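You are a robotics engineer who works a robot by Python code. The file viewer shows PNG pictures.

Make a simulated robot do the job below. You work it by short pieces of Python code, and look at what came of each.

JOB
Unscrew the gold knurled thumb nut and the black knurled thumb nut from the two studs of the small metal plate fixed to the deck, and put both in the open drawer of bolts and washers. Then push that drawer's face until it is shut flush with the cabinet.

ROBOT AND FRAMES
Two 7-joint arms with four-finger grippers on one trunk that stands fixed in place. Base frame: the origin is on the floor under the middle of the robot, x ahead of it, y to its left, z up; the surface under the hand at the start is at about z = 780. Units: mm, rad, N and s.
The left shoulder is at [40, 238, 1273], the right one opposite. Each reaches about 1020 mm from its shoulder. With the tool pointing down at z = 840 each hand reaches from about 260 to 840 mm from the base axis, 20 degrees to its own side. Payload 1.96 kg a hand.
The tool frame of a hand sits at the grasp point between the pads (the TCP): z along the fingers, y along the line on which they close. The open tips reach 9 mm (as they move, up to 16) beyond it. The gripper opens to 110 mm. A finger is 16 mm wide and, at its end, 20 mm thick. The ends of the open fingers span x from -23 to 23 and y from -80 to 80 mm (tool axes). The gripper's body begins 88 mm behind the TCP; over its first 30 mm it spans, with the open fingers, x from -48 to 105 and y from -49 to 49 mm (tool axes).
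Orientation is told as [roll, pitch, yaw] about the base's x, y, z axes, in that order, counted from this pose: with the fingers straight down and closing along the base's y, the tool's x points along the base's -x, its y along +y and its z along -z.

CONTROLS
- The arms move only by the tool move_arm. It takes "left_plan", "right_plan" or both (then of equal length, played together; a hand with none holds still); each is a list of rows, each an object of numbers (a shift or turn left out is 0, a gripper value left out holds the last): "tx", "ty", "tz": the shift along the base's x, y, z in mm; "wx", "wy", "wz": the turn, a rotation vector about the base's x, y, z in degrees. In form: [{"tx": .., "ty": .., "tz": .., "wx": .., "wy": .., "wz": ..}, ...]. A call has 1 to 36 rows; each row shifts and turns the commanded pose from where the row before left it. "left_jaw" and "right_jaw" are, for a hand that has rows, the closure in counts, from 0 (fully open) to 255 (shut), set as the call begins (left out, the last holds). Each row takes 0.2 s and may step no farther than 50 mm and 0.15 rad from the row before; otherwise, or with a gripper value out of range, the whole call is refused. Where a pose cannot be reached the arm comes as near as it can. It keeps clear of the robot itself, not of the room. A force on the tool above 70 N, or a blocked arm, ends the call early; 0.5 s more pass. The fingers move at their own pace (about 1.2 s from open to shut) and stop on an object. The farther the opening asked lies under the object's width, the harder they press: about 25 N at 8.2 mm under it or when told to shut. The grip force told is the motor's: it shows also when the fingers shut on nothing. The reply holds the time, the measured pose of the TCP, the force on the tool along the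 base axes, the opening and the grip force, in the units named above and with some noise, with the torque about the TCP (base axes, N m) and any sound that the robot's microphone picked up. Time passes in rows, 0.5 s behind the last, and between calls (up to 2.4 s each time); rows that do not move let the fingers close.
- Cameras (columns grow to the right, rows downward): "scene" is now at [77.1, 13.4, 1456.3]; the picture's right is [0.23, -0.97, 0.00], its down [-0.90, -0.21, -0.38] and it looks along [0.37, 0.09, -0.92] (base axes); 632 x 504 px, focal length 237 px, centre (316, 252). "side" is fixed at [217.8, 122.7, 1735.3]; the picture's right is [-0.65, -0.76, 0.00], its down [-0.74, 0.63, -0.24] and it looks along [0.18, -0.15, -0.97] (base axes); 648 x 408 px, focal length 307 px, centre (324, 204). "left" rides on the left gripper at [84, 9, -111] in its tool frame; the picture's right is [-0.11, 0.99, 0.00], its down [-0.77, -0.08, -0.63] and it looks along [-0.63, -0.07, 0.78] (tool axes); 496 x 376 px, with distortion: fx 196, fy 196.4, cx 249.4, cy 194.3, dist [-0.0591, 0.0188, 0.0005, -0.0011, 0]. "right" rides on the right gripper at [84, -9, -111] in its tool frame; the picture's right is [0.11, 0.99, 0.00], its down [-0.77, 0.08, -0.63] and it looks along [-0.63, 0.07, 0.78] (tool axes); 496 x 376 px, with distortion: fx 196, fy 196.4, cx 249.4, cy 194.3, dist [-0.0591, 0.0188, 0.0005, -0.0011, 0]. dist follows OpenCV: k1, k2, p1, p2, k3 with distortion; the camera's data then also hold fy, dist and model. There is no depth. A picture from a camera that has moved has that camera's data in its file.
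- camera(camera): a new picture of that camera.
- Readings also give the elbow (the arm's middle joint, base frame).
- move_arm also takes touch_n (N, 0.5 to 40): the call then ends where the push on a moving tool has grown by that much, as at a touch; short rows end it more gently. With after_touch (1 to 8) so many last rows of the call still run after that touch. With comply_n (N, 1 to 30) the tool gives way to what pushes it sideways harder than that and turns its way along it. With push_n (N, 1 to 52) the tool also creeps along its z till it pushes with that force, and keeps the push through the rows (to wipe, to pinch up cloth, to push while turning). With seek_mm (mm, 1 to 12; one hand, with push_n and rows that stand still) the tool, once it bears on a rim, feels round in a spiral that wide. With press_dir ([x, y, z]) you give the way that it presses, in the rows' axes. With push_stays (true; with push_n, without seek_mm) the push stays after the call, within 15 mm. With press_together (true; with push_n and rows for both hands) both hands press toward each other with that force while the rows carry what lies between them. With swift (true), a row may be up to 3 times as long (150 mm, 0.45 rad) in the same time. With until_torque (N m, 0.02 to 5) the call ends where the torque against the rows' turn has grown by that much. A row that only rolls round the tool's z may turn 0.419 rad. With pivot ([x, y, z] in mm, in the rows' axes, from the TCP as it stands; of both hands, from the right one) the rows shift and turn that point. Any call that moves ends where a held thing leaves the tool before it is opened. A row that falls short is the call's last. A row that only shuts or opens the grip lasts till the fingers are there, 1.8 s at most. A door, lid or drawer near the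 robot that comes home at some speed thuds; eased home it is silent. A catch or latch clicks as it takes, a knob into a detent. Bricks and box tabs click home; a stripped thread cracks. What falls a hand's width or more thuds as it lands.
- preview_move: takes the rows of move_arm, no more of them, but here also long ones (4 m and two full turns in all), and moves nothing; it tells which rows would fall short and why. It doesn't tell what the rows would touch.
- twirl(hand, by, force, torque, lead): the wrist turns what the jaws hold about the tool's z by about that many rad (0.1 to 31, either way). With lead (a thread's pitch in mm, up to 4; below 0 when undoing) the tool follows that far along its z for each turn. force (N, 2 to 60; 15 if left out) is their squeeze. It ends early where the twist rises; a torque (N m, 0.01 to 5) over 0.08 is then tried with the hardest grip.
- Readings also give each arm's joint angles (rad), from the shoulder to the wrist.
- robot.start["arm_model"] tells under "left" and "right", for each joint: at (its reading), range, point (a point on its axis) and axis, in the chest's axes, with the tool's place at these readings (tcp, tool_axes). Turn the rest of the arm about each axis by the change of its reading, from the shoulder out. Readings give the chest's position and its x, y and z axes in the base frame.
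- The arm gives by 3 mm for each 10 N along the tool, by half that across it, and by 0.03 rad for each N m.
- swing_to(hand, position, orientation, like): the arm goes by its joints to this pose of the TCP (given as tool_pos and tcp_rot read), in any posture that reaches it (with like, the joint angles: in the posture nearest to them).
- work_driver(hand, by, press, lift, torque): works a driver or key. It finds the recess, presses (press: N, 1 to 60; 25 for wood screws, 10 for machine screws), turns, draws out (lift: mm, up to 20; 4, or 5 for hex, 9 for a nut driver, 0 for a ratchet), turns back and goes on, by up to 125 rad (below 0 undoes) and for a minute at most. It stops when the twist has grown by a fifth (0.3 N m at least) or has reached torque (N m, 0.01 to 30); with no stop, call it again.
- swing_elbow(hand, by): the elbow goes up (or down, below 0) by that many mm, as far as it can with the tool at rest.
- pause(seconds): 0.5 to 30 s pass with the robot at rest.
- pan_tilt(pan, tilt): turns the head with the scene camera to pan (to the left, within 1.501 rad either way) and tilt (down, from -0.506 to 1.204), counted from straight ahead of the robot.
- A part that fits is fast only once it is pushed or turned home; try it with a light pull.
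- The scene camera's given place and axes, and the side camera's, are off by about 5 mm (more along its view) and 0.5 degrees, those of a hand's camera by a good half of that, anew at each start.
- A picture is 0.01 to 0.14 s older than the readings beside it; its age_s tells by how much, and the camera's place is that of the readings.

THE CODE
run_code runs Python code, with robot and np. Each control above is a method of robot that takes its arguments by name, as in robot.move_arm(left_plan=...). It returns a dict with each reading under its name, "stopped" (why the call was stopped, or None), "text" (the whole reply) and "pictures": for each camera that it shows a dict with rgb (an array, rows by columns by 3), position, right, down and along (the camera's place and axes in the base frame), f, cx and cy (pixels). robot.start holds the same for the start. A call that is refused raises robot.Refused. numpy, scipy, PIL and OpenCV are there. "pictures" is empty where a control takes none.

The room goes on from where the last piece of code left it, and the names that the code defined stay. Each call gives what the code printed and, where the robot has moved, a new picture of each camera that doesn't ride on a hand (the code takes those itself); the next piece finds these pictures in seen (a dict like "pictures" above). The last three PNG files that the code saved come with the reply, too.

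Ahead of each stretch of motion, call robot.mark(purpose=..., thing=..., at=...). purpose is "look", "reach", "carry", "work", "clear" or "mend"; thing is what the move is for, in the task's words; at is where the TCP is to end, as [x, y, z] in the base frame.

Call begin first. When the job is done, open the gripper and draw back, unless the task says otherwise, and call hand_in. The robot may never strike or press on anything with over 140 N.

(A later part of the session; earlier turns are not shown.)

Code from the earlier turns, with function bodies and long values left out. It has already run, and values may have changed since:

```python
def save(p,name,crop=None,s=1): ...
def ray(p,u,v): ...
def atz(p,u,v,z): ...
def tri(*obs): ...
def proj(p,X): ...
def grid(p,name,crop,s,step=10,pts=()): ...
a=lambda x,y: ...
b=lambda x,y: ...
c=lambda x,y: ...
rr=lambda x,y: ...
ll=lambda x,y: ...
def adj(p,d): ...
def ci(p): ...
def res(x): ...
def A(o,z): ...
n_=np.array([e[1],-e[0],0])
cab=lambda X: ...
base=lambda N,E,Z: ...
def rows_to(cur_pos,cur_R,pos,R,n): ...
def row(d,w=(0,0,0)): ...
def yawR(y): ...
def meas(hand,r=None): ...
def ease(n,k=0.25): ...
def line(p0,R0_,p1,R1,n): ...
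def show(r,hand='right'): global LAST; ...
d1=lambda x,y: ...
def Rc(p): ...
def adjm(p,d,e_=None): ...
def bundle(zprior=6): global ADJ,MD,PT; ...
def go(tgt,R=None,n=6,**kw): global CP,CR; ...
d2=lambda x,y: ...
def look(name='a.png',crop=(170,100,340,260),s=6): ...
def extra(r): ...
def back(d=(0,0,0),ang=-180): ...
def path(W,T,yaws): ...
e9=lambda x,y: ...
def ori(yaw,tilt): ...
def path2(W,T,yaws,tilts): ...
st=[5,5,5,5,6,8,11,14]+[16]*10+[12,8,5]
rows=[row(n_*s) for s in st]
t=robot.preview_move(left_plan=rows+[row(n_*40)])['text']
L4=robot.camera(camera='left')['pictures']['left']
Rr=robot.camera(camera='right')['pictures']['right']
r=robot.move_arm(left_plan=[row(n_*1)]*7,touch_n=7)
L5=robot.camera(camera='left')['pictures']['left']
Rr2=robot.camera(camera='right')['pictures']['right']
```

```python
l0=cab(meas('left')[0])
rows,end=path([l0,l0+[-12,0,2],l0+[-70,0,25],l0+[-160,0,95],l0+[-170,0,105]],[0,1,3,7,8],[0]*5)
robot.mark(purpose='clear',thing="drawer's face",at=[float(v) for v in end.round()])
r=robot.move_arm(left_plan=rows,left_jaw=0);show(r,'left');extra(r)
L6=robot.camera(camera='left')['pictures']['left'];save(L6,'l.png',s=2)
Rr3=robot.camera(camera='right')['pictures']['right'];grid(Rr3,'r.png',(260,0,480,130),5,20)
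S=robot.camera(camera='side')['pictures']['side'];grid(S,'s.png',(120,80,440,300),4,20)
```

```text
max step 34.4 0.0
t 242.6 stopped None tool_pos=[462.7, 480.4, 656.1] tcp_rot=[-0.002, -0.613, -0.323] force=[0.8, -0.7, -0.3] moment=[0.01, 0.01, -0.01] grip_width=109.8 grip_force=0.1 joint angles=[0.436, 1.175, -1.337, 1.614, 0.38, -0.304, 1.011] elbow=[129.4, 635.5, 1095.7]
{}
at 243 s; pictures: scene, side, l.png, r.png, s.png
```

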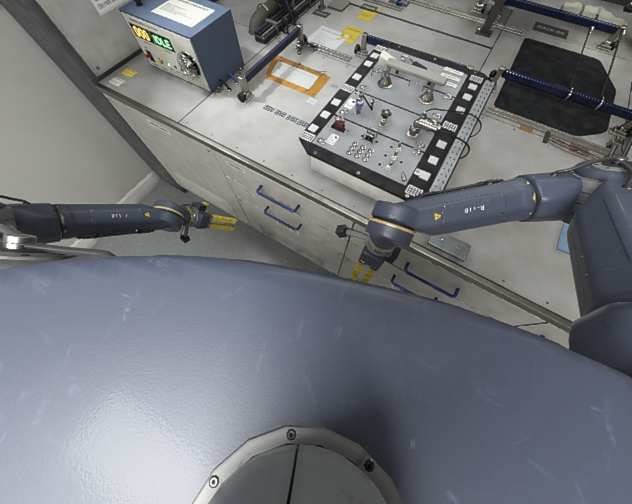

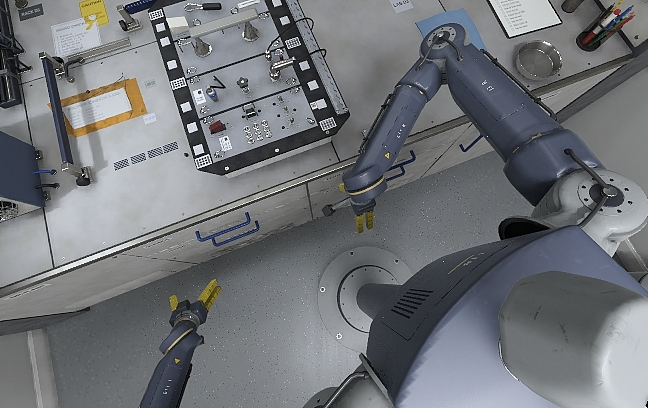

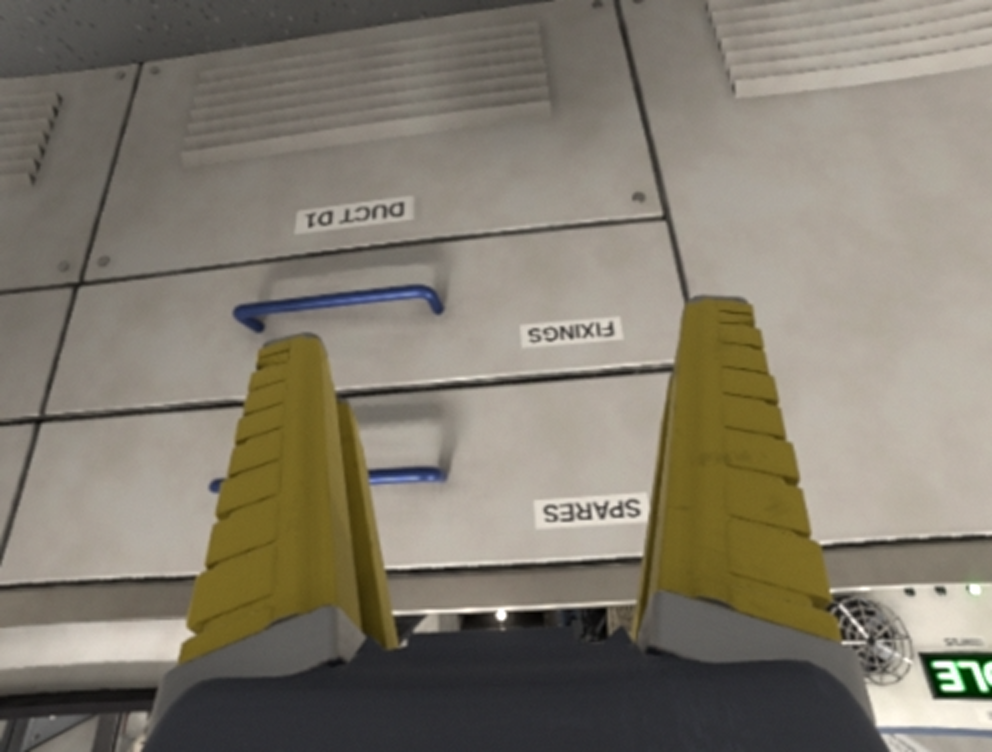

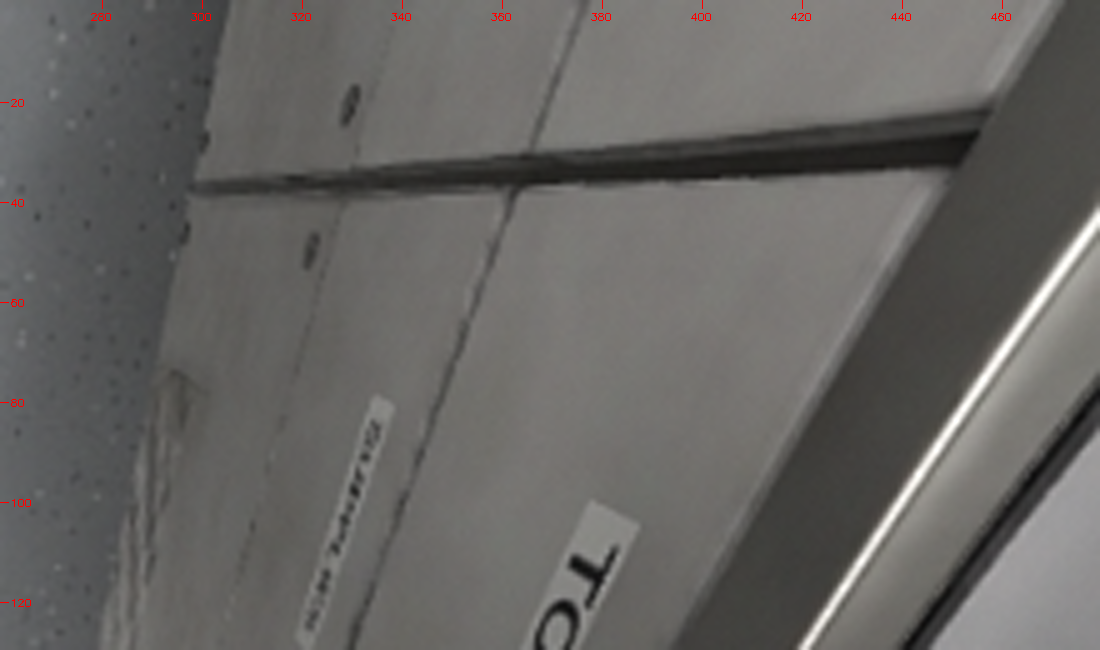

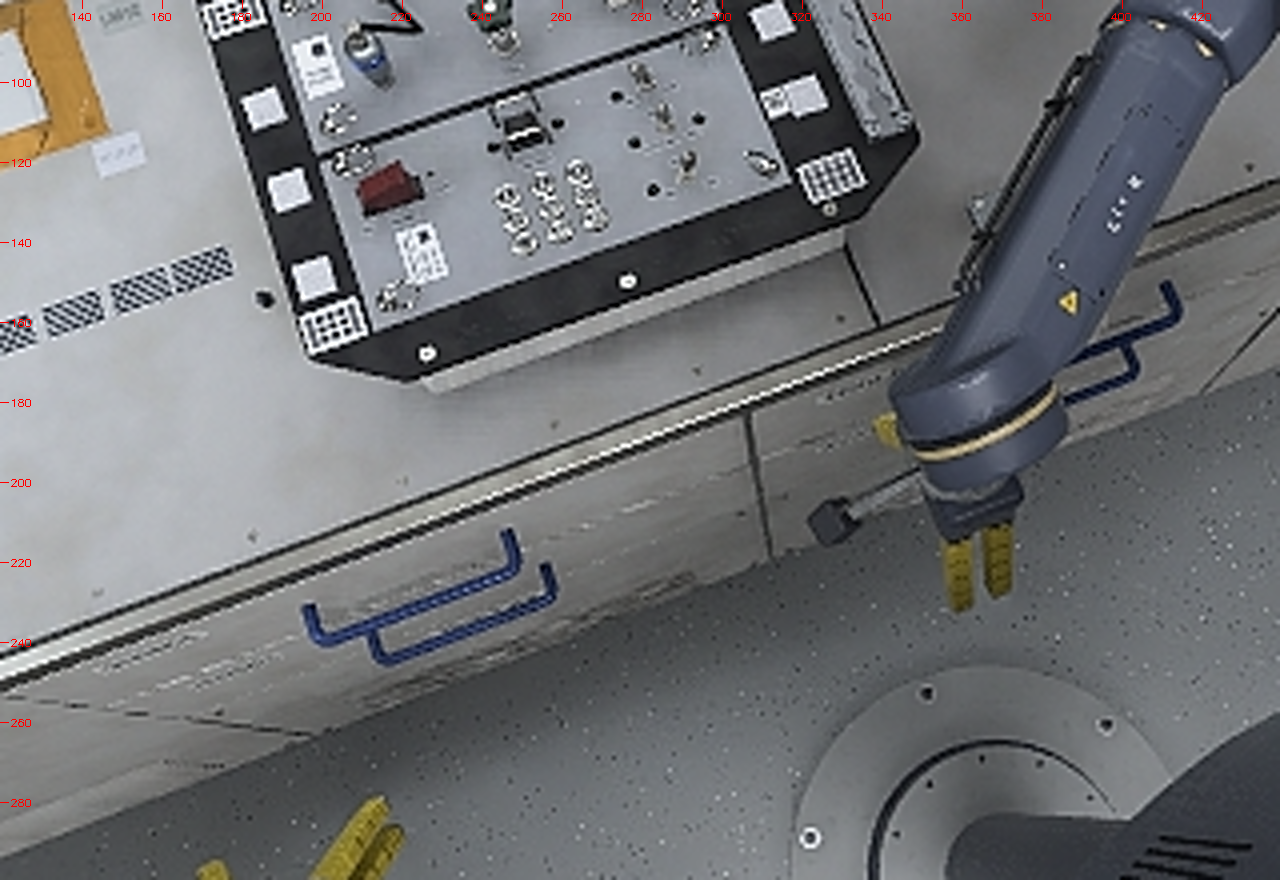

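Request:
hand_in()

```text
Handed in.
```

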